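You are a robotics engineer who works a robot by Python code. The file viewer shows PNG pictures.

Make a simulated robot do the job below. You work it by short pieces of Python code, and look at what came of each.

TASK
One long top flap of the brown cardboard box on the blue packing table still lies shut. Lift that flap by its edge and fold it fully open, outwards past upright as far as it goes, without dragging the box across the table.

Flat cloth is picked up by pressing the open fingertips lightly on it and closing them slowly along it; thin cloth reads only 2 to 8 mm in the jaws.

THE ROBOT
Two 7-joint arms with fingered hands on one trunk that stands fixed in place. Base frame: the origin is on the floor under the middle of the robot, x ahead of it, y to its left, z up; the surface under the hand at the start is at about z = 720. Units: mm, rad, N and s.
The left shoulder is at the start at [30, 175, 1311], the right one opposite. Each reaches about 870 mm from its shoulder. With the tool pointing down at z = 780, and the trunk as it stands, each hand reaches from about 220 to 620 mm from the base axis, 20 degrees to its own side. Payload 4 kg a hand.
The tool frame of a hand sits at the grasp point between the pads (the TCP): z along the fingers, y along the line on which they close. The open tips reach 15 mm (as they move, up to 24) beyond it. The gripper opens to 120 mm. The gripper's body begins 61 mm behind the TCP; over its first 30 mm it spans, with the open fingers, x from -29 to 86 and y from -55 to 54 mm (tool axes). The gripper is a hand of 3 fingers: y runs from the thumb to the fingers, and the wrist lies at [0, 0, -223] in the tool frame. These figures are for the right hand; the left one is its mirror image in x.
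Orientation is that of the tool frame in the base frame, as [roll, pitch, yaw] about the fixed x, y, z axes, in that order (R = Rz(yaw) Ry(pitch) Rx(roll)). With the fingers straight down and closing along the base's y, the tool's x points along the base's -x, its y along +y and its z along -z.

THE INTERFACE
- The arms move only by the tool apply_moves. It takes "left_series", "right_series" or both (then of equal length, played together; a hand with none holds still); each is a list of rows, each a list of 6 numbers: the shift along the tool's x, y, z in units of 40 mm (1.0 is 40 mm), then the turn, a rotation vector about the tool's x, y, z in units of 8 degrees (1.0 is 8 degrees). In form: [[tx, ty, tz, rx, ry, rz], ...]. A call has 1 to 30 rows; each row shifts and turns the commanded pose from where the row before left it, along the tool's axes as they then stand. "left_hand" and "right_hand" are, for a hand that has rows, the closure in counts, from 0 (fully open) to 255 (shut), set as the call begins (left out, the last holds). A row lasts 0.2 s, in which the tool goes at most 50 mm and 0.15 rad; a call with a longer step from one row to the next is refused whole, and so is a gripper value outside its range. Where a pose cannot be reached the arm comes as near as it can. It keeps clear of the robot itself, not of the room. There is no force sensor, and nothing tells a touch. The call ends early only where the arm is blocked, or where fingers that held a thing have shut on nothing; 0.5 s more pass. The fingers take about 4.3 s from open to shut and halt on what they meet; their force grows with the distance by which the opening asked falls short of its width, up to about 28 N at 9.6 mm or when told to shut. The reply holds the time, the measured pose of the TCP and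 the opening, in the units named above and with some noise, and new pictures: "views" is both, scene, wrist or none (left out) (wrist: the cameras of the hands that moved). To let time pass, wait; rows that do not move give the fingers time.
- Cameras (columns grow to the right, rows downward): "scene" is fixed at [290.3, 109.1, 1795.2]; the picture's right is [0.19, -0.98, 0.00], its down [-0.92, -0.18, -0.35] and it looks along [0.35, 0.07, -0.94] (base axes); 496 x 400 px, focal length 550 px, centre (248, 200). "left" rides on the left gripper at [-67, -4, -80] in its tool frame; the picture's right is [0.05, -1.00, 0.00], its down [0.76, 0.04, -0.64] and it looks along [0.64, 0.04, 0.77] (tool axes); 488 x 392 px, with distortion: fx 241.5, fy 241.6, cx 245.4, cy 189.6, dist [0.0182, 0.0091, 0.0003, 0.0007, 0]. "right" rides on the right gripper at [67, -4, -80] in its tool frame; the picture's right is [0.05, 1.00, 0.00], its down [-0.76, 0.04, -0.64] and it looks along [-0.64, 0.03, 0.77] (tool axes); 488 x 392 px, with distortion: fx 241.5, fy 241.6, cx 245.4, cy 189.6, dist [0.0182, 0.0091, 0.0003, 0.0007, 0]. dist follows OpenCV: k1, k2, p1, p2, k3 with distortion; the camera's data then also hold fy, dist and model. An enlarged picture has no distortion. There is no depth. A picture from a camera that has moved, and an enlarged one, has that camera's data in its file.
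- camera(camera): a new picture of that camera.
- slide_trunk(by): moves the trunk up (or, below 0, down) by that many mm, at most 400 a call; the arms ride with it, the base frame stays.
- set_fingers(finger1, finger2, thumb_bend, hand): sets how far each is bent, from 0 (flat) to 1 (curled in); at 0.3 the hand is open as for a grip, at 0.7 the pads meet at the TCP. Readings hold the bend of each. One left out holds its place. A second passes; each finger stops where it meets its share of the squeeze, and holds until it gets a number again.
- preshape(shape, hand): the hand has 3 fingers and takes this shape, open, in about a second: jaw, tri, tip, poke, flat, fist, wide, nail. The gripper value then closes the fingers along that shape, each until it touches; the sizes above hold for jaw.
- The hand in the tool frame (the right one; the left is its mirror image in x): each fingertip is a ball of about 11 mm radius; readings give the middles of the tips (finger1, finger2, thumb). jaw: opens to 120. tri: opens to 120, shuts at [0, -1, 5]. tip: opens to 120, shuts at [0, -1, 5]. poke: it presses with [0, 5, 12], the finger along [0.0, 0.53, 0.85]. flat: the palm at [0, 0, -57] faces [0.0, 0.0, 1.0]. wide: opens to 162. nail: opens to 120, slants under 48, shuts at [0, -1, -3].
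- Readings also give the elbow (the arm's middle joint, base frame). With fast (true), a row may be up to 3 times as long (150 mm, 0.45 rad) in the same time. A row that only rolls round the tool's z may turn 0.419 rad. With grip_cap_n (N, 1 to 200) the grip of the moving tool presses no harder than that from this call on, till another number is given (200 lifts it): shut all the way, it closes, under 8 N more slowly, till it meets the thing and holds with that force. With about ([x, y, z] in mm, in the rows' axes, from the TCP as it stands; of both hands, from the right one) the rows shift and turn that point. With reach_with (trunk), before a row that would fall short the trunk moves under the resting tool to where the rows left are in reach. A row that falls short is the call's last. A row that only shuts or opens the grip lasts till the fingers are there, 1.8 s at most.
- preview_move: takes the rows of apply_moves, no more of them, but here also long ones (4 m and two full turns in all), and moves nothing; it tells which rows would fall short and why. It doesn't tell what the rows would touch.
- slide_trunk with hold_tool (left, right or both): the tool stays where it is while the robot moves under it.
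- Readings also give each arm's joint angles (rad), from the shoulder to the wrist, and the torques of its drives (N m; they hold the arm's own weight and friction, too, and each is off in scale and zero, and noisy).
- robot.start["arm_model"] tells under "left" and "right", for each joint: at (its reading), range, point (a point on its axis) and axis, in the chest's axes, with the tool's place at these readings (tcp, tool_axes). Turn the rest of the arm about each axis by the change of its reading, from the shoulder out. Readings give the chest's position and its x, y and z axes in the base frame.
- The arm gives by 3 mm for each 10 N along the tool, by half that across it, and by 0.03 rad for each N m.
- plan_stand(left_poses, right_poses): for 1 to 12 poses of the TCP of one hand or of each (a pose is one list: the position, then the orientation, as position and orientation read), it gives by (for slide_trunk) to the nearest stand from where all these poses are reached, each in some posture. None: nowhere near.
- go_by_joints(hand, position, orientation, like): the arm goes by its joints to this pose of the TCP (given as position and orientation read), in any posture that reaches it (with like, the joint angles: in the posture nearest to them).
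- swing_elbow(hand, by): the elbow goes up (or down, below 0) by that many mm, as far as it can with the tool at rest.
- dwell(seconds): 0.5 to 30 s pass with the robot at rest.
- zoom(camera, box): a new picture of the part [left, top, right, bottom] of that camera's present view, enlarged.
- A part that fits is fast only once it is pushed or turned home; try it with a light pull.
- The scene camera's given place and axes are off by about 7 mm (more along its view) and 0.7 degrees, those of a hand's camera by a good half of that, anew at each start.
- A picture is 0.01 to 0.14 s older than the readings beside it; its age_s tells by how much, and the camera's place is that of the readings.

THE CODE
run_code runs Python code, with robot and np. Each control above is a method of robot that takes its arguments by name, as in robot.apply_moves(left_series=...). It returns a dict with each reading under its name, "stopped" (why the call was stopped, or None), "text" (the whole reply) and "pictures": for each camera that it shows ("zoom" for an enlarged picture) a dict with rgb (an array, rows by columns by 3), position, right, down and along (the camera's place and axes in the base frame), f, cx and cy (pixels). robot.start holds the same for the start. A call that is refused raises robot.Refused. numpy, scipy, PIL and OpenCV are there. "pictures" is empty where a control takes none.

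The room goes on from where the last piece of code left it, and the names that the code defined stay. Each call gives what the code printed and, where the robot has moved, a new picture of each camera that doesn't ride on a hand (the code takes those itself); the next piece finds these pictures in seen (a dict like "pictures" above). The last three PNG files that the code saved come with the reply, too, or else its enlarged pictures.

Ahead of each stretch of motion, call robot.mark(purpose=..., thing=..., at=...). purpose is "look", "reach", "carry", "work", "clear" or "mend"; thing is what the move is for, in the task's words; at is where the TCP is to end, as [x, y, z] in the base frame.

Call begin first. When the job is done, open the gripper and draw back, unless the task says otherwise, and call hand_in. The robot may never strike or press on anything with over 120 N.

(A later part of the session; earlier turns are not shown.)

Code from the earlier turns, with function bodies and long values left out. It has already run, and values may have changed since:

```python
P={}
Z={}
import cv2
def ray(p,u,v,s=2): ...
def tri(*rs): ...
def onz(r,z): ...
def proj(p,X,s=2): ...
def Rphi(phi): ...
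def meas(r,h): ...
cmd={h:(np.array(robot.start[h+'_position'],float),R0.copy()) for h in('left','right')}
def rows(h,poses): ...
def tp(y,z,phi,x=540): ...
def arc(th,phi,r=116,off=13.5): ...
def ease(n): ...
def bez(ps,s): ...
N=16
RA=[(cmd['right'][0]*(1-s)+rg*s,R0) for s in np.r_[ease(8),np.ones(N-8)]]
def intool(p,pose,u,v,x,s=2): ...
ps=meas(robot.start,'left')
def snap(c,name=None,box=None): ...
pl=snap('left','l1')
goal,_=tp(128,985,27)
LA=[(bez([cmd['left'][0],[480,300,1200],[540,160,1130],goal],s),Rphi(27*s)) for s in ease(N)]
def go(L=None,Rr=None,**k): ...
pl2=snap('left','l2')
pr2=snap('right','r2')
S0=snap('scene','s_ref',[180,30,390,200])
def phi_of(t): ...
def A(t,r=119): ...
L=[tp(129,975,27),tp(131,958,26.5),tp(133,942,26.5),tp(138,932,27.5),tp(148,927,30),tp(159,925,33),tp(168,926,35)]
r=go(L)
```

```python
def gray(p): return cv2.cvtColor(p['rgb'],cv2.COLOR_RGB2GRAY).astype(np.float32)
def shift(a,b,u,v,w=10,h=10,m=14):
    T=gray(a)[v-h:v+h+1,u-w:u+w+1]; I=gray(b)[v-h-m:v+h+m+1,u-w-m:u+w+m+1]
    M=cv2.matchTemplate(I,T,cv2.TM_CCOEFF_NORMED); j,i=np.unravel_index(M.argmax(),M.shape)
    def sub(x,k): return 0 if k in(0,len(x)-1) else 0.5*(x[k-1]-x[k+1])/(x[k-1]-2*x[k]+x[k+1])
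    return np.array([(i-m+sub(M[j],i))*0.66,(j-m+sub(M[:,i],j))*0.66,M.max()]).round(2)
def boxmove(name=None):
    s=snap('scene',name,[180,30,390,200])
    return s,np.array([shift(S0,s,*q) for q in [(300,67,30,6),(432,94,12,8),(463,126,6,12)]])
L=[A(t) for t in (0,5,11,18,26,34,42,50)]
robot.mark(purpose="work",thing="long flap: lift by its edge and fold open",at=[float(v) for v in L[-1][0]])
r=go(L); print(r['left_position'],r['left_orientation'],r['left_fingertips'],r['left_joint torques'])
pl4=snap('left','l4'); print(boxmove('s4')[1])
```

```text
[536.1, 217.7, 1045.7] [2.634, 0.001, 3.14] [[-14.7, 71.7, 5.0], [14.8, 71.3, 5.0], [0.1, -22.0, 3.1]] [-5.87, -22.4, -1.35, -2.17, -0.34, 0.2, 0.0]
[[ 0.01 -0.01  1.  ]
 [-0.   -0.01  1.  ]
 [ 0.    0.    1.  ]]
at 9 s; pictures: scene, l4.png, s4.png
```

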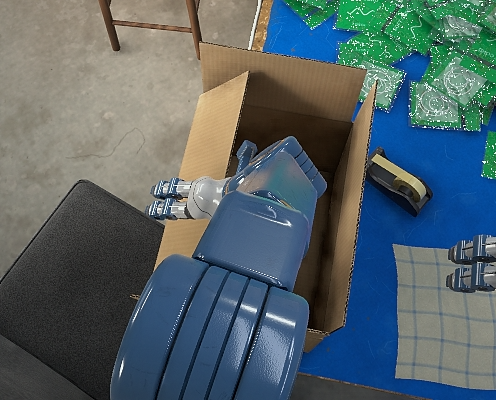

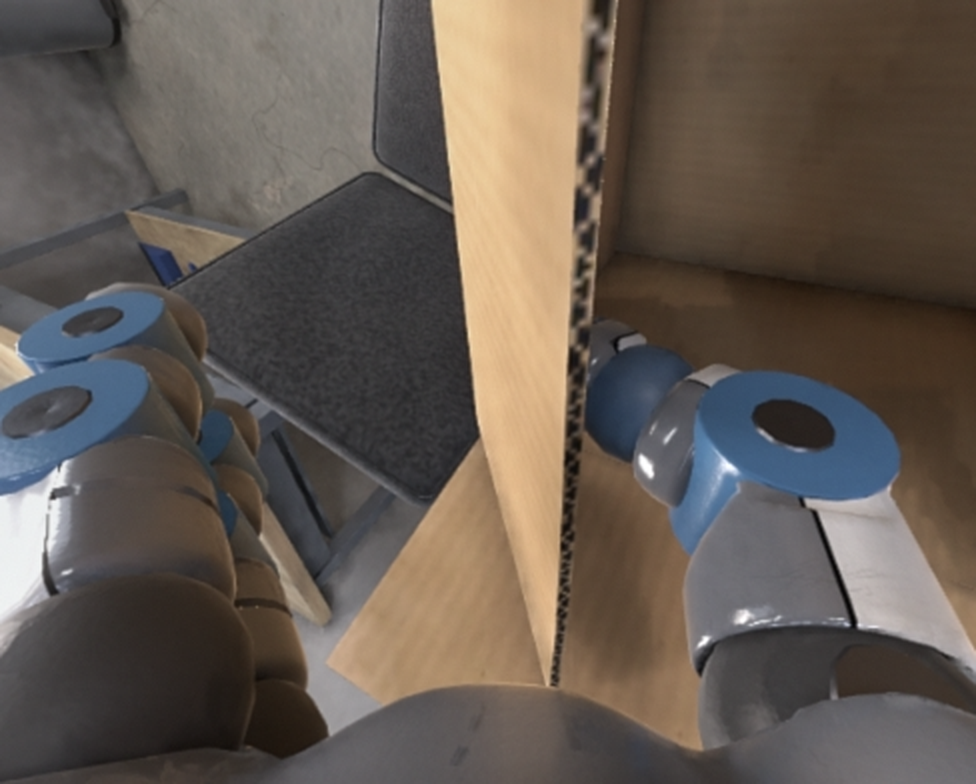

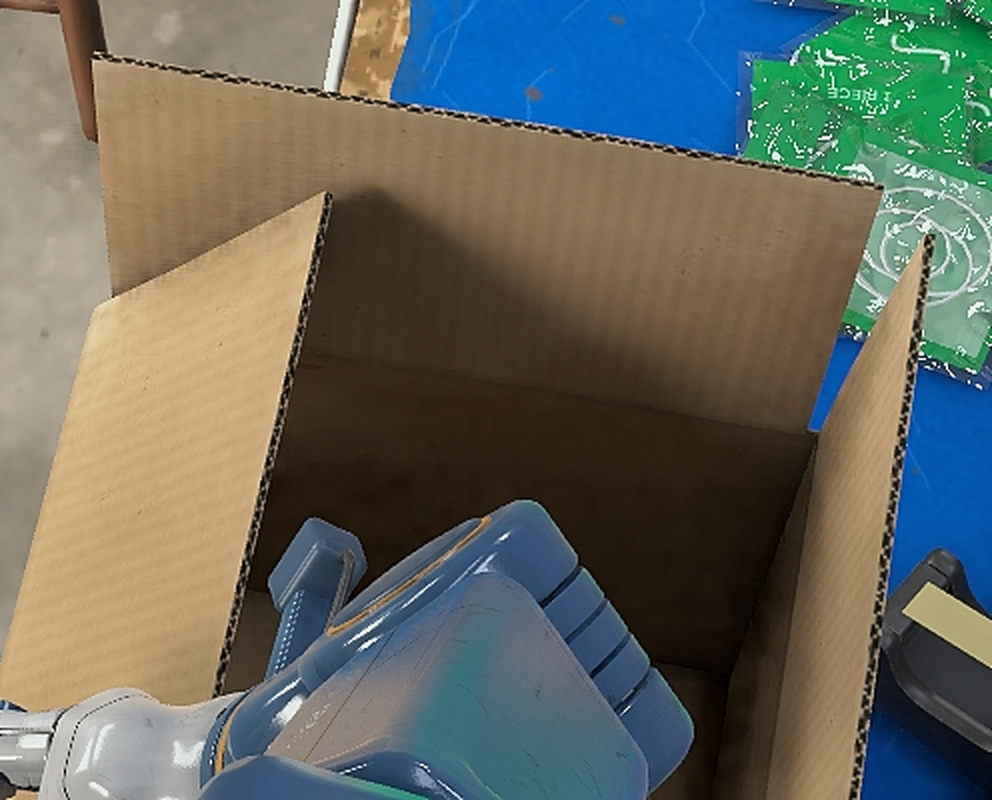

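```python
def onx(r,x):
    o,d=r; return (o+d*(x-o[0])/d[0]).round(1)
print(onx(ray(S0,329,193),781),onx(ray(S0,96,312),781),onx(ray(S0,454,370),781))
L=[A(t) for t in (56,63,71,79,86,92,96)]
robot.mark(purpose="work",thing="long flap: lift by its edge and fold open",at=[float(v) for v in L[-1][0]])
r=go(L); print(r['left_position'],L[-1][0],r['left_orientation'],r['left_fingertips'],r['left_joint torques'])
pl5=snap('left','l5'); print(boxmove()[1]); s5=snap('scene','s5',[80,10,290,180])
```

```text
[ 781.   202.8 1051.7] [781.  292.1 947.8] [781.  155.1 950.2]
[537.7, 308.1, 1080.1] [ 540.          308.61873539 1080.62603043] [2.817, 0.001, 3.138] [[-14.7, 71.7, 5.0], [14.8, 71.3, 5.0], [0.1, -22.0, 3.1]] [-5.25, -22.37, -0.67, -2.18, -0.4, -0.01, 0.04]
[[ 0.02 -0.02  0.99]
 [-0.   -0.01  0.97]
 [ 0.    0.01  0.99]]
at 11 s; pictures: scene, l5.png, s5.png
```

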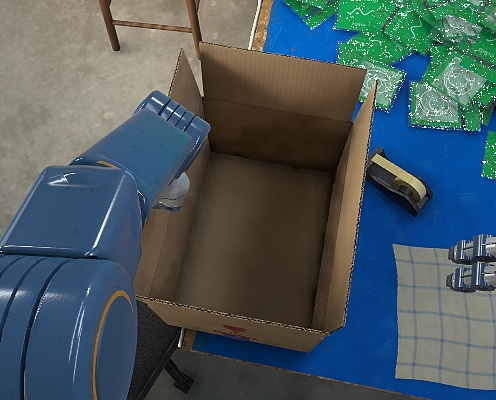

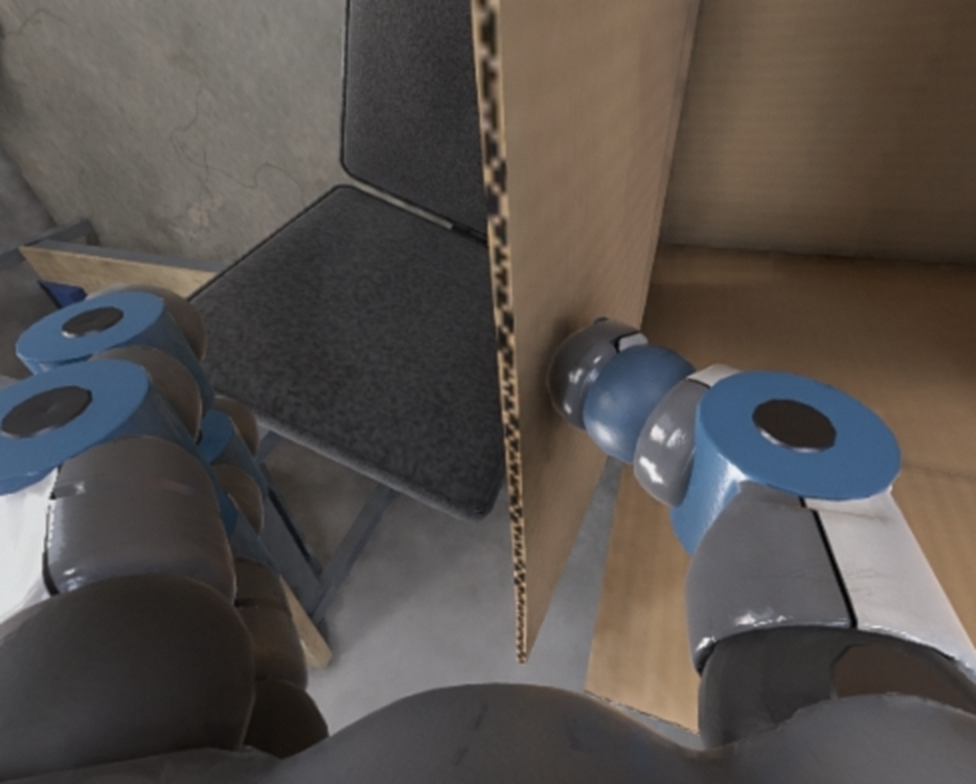

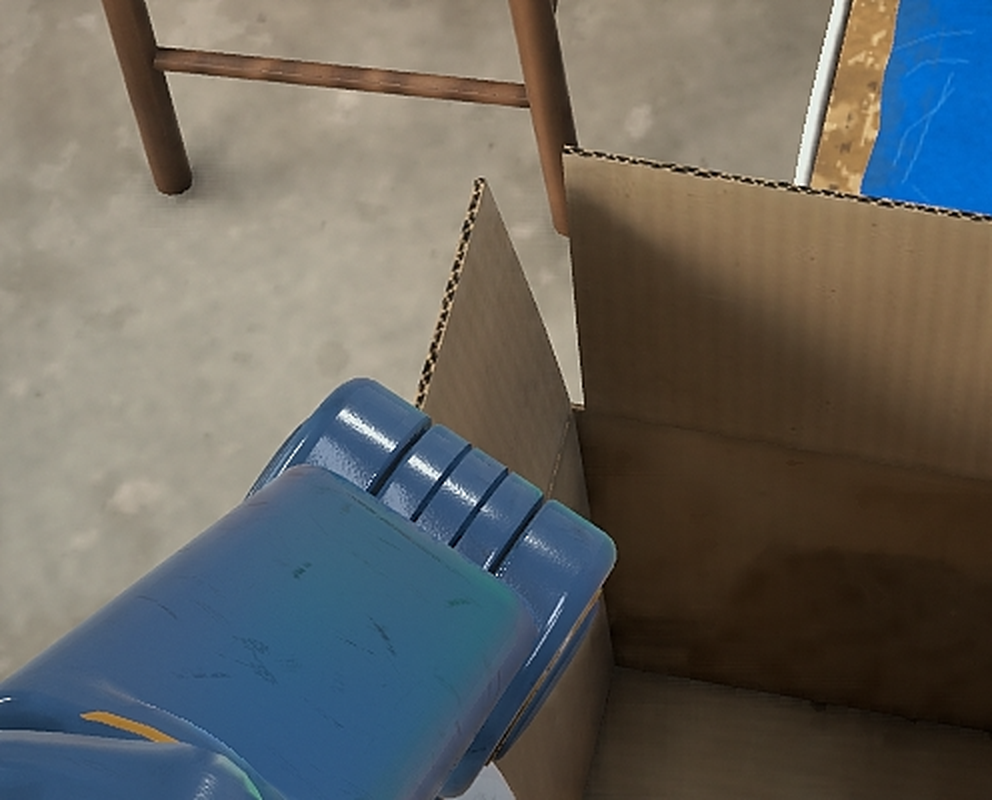

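```python
def nearmove():
    s=snap('scene',None,[120,230,360,400])
    return np.array([shift(Z['b'],s,*q) for q in [(388,297,14,10),(240,262,28,14)]])
print(nearmove())
th=96
robot.mark(purpose="work",thing="long flap: fold outwards as far as it goes",at=[float(v) for v in A(136)[0]])
while th<136:
    th+=5
    r=go([A(th)])
    b=boxmove()[1]; n=nearmove()
    print(th,r['left_position'],r['left_fingertips'][2],r['left_joint torques'],b[:,:2].ravel(),n.ravel())
    if max(np.abs(b[:,:2]).max(),np.abs(n[:,:2]).max())>0.6 or r['stopped']: break
pl6=snap('left','l6'); s6=snap('scene','s6',[80,10,290,180])
```

```text
[[-0.   -0.01  0.99]
 [-0.01  0.01  1.  ]]
101 [537.5, 319.0, 1079.1] [0.1, -22.0, 3.1] [-5.31, -22.04, -0.64, -2.37, -0.47, -0.07, 0.03] [ 0.02 -0.03  0.   -0.02  0.    0.01] [-0.01 -0.01  0.99 -0.01  0.01  1.  ]
106 [537.6, 329.0, 1077.9] [0.1, -22.0, 3.1] [-5.23, -22.01, -0.14, -2.39, -0.41, -0.09, -0.03] [ 0.03 -0.03  0.   -0.02  0.01  0.01] [-0.01 -0.01  0.99 -0.01  0.01  1.  ]
111 [538.1, 340.6, 1074.6] [0.1, -22.0, 3.1] [-5.12, -22.57, 0.04, -2.85, -0.22, 0.02, -0.04] [ 0.03 -0.03  0.   -0.02  0.01  0.01] [-0.   -0.01  0.99 -0.    0.01  1.  ]
116 [537.1, 350.1, 1071.0] [0.1, -22.0, 3.1] [-5.49, -21.94, 0.08, -2.41, -0.37, -0.12, -0.03] [ 0.04 -0.04  0.   -0.02  0.01  0.01] [-0.01 -0.01  0.99 -0.01  0.01  1.  ]
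121 [539.5, 360.4, 1068.2] [0.1, -22.0, 3.1] [-5.63, -22.95, -0.31, -2.02, -0.32, -0.14, 0.03] [ 0.04 -0.04  0.01 -0.03  0.01  0.01] [ 0.   -0.01  0.99 -0.    0.01  1.  ]
126 [539.7, 369.4, 1064.0] [0.1, -22.0, 3.1] [-5.08, -22.09, 0.24, -2.61, -0.33, -0.15, 0.01] [ 0.04 -0.05  0.   -0.03  0.01  0.01] [-0.   -0.01  0.99 -0.01  0.01  1.  ]
131 [541.1, 377.7, 1056.9] [0.1, -22.0, 3.1] [-5.58, -23.8, 0.26, -2.58, -0.29, -0.05, 0.05] [ 0.05 -0.06  0.01 -0.03  0.01  0.01] [-0.   -0.02  0.99 -0.01  0.01  1.  ]
136 [540.8, 386.3, 1049.8] [0.1, -22.0, 3.1] [-5.07, -23.83, 0.2, -2.56, -0.27, -0.2, -0.02] [ 0.05 -0.06  0.   -0.03  0.01  0.01] [-0.01 -0.01  0.99 -0.01  0.01  1.  ]
at 16 s; pictures: scene, l6.png, s6.png
```

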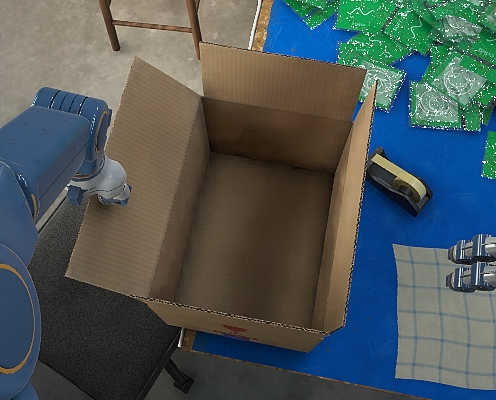

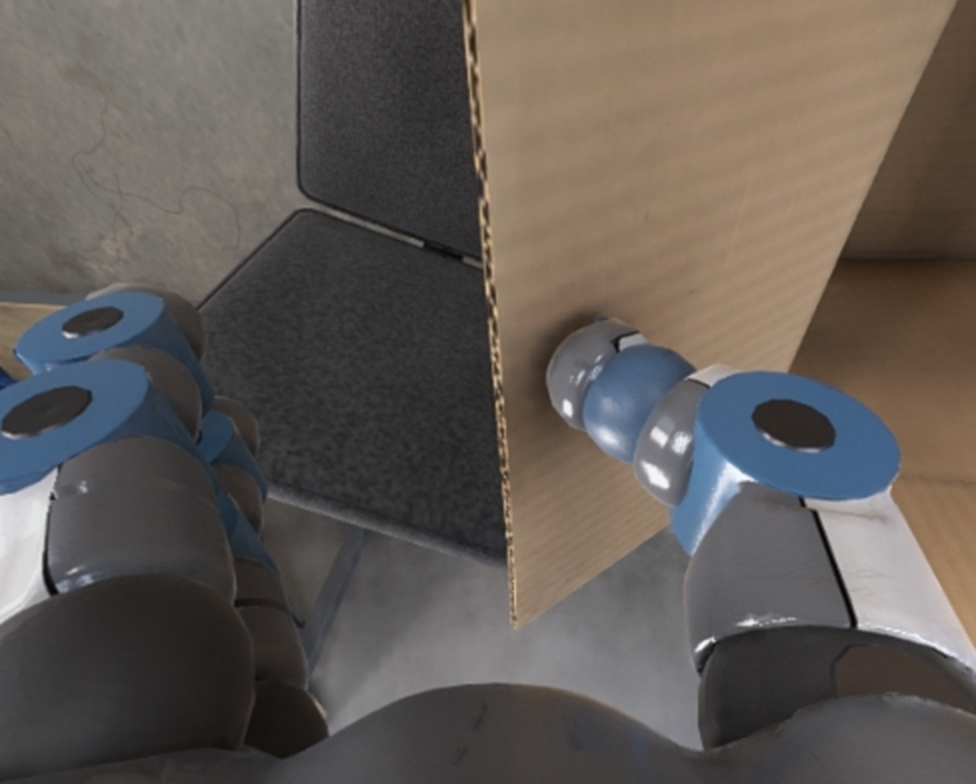

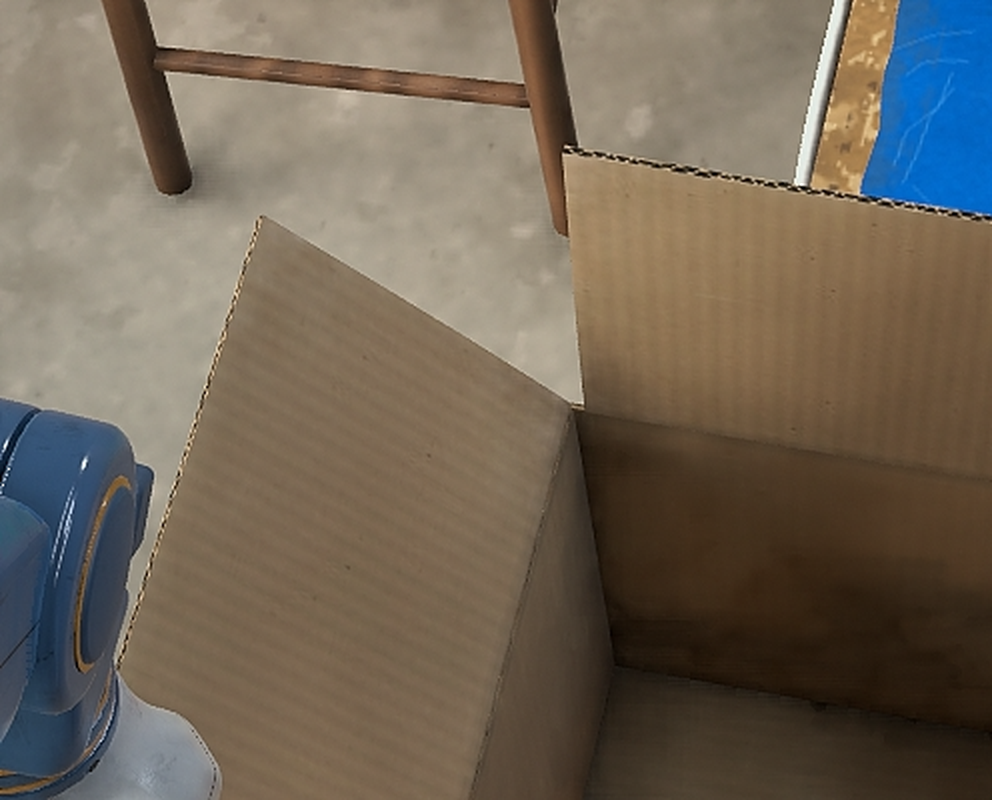

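```python
def ang(p,u,v,x=781):
    q=onx(ray(p,u,v),x); return q,np.degrees(np.arctan2(q[2]-948,-(q[1]-291)))%360,np.hypot(q[2]-948,q[1]-291)
print(ang(s5,480,180),ang(s6,261,216))
robot.mark(purpose="work",thing="long flap: fold outwards as far as it goes",at=[float(v) for v in A(185)[0]])
while th<185:
    th+=7
    r=go([A(th,117)])
    b=boxmove()[1]; n=nearmove()
    print(th,r['left_position'],r['left_fingertips'][2],r['left_joint torques'],b[:,:2].ravel(),n.ravel())
    if max(np.abs(b[:,:2]).max(),np.abs(n[:,:2]).max())>0.5 or r['stopped'] or abs(r['left_fingertips'][2][1]+22)>3: break
pl7=snap('left','l7'); s7=snap('scene','s7',[80,10,290,180])
```

```text
(array([ 781. ,  310. , 1082.6]), np.float64(98.0347286935752), np.float64(135.93439594157167)) (array([ 781. ,  392.9, 1040.4]), np.float64(137.79916000679668), np.float64(137.55497082984684))
143 [540.2, 397.2, 1038.1] [0.1, -22.0, 3.1] [-5.22, -24.78, 0.01, -2.39, -0.27, -0.13, 0.06] [ 0.06 -0.06  0.01 -0.03  0.01  0.01] [-0.01 -0.01  0.99 -0.01  0.01  1.  ]
150 [540.5, 405.3, 1028.2] [0.0, -23.0, 3.9] [-4.78, -23.16, 0.6, -2.65, -0.29, -0.17, 0.02] [-3.17 -1.37 -3.02 -1.88 -2.86 -1.81] [-0.38 -0.23  0.95  0.05 -0.02  0.98]
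at 18 s; pictures: scene, l7.png, s7.png
```

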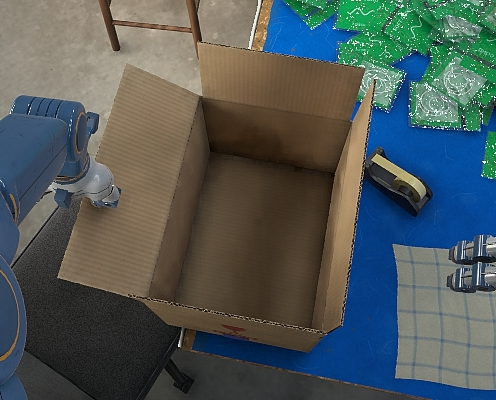

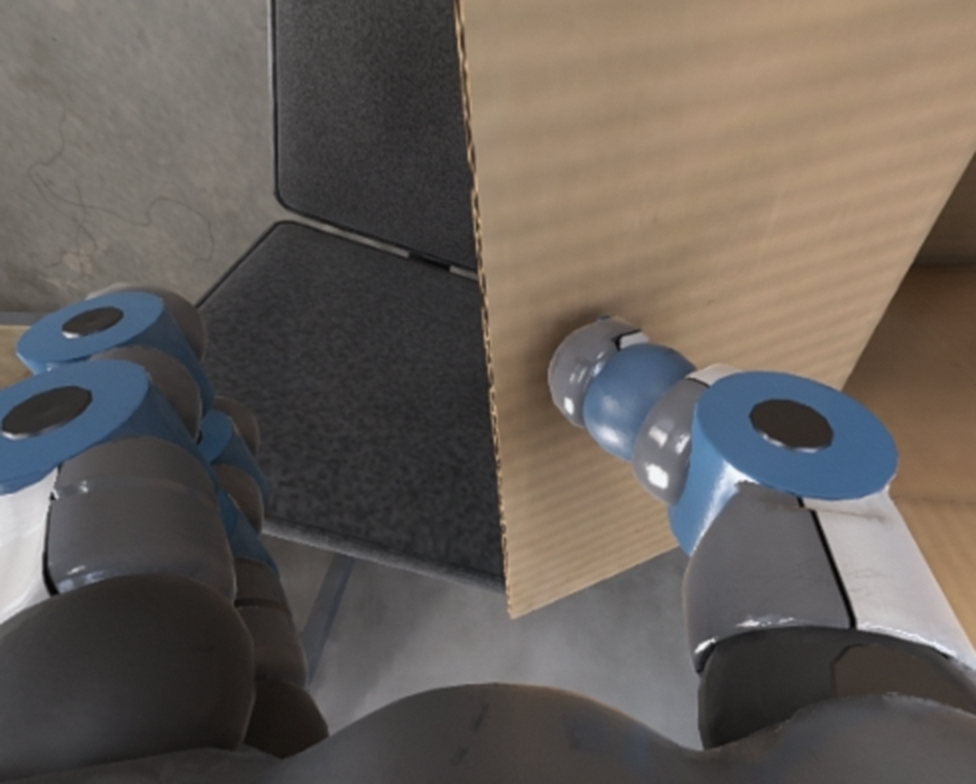

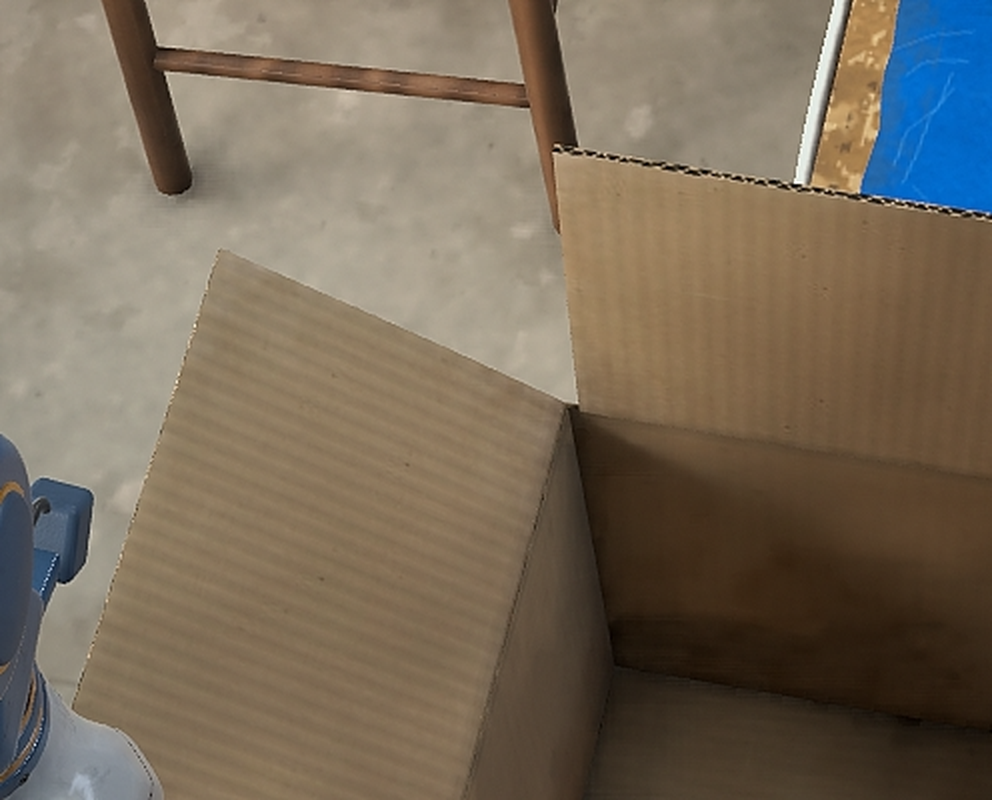

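```python
print(ang(s7,220,250))
p0,Rc=cmd['left']; nrm=np.array([0,-0.5,0.866])
L=[(p0+nrm*d,Rc) for d in (2,5,12,22,30)]
robot.mark(purpose="clear",thing="long flap",at=[float(v) for v in L[-1][0]])
r=go(L); print(r['left_position'],boxmove()[1],nearmove())
pl8=snap('left','l8'); s8=snap('scene','s8',[80,10,290,180])
```

```text
(array([ 781. ,  413.1, 1014.7]), np.float64(151.35338743487802), np.float64(139.1305142662817))
[538.4, 390.3, 1052.8] [[ 0.07 -0.07  0.89]
 [ 0.01 -0.04  0.95]
 [ 0.05  0.02  0.98]] [[-0.01 -0.01  0.99]
 [-0.02  0.01  1.  ]]
at 20 s; pictures: scene, l8.png, s8.png
```

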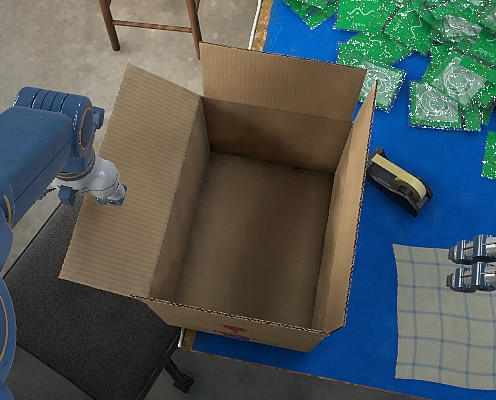

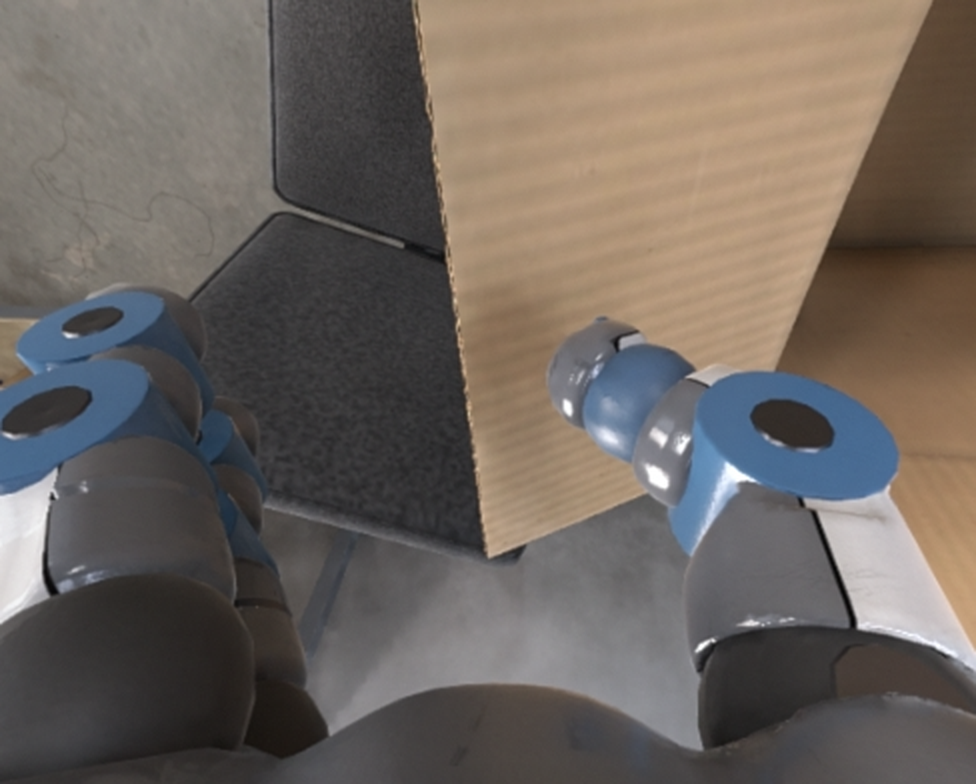

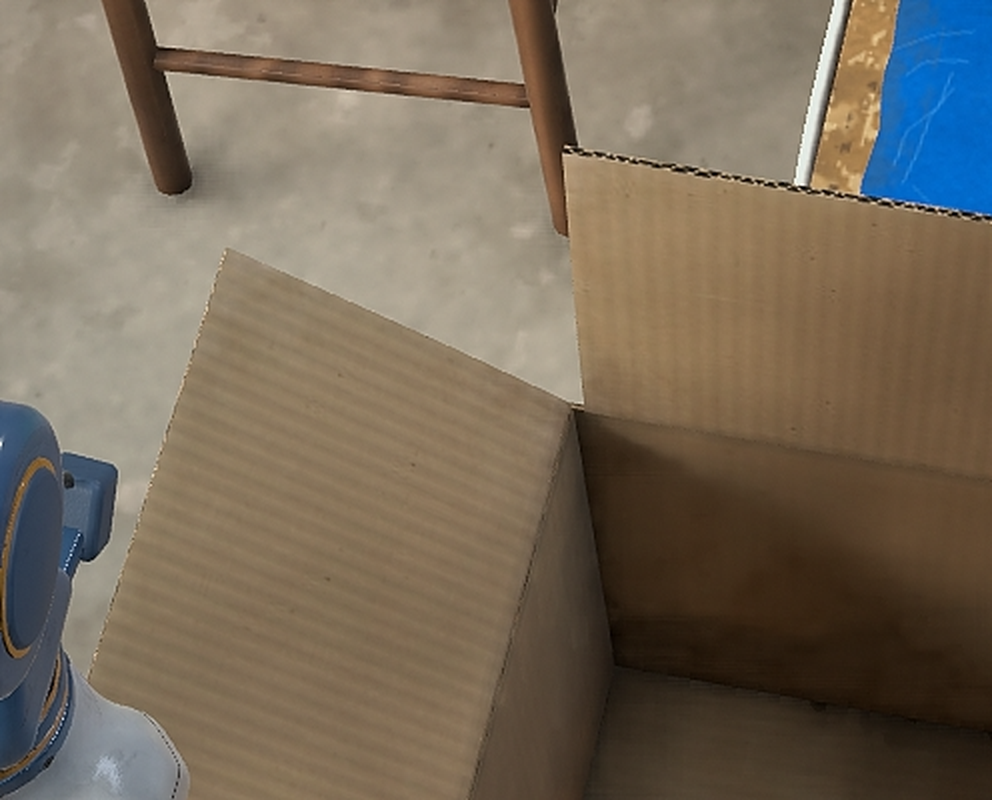

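```python
print(ang(s8,226,248))
p0,Rc=cmd['left']; g=np.array([480,420,1190.])
L=[(bez([p0,p0+[0,-10,80],g],s),Rphi(phi_of(150)*(1-s))) for s in ease(8)]
robot.mark(purpose="clear",thing="long flap",at=[float(v) for v in g])
r=go(L,left_hand=0); print(r['left_position'],r['left_finger_gap'],r['left_shape'],boxmove()[1],nearmove())
s9=snap('scene','s9',[80,10,290,180]); print(shift(s8,s9,150,140,20,14))
```

```text
(array([ 781. ,  410.4, 1016.6]), np.float64(150.12093679494194), np.float64(137.7037399637352))
[479.4, 418.5, 1186.6] 119.6 jaw [[ 0.06 -0.07  0.91]
 [ 0.01 -0.04  0.96]
 [ 0.05  0.02  0.98]] [[-0.01 -0.01  0.99]
 [-0.02  0.01  1.  ]]
[-0. -0.  1.]
at 22 s; pictures: scene, s9.png
```

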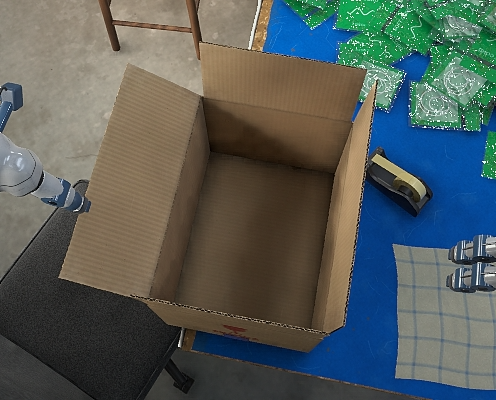

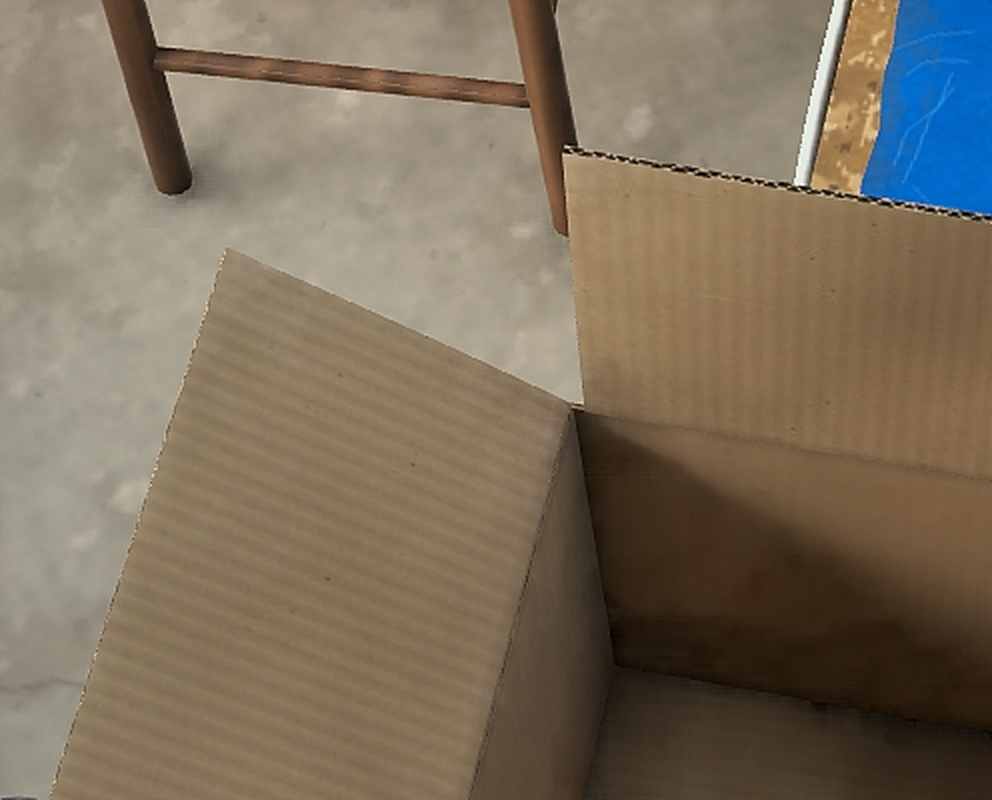

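Request:
hand_in()

```text
Handed in.
```

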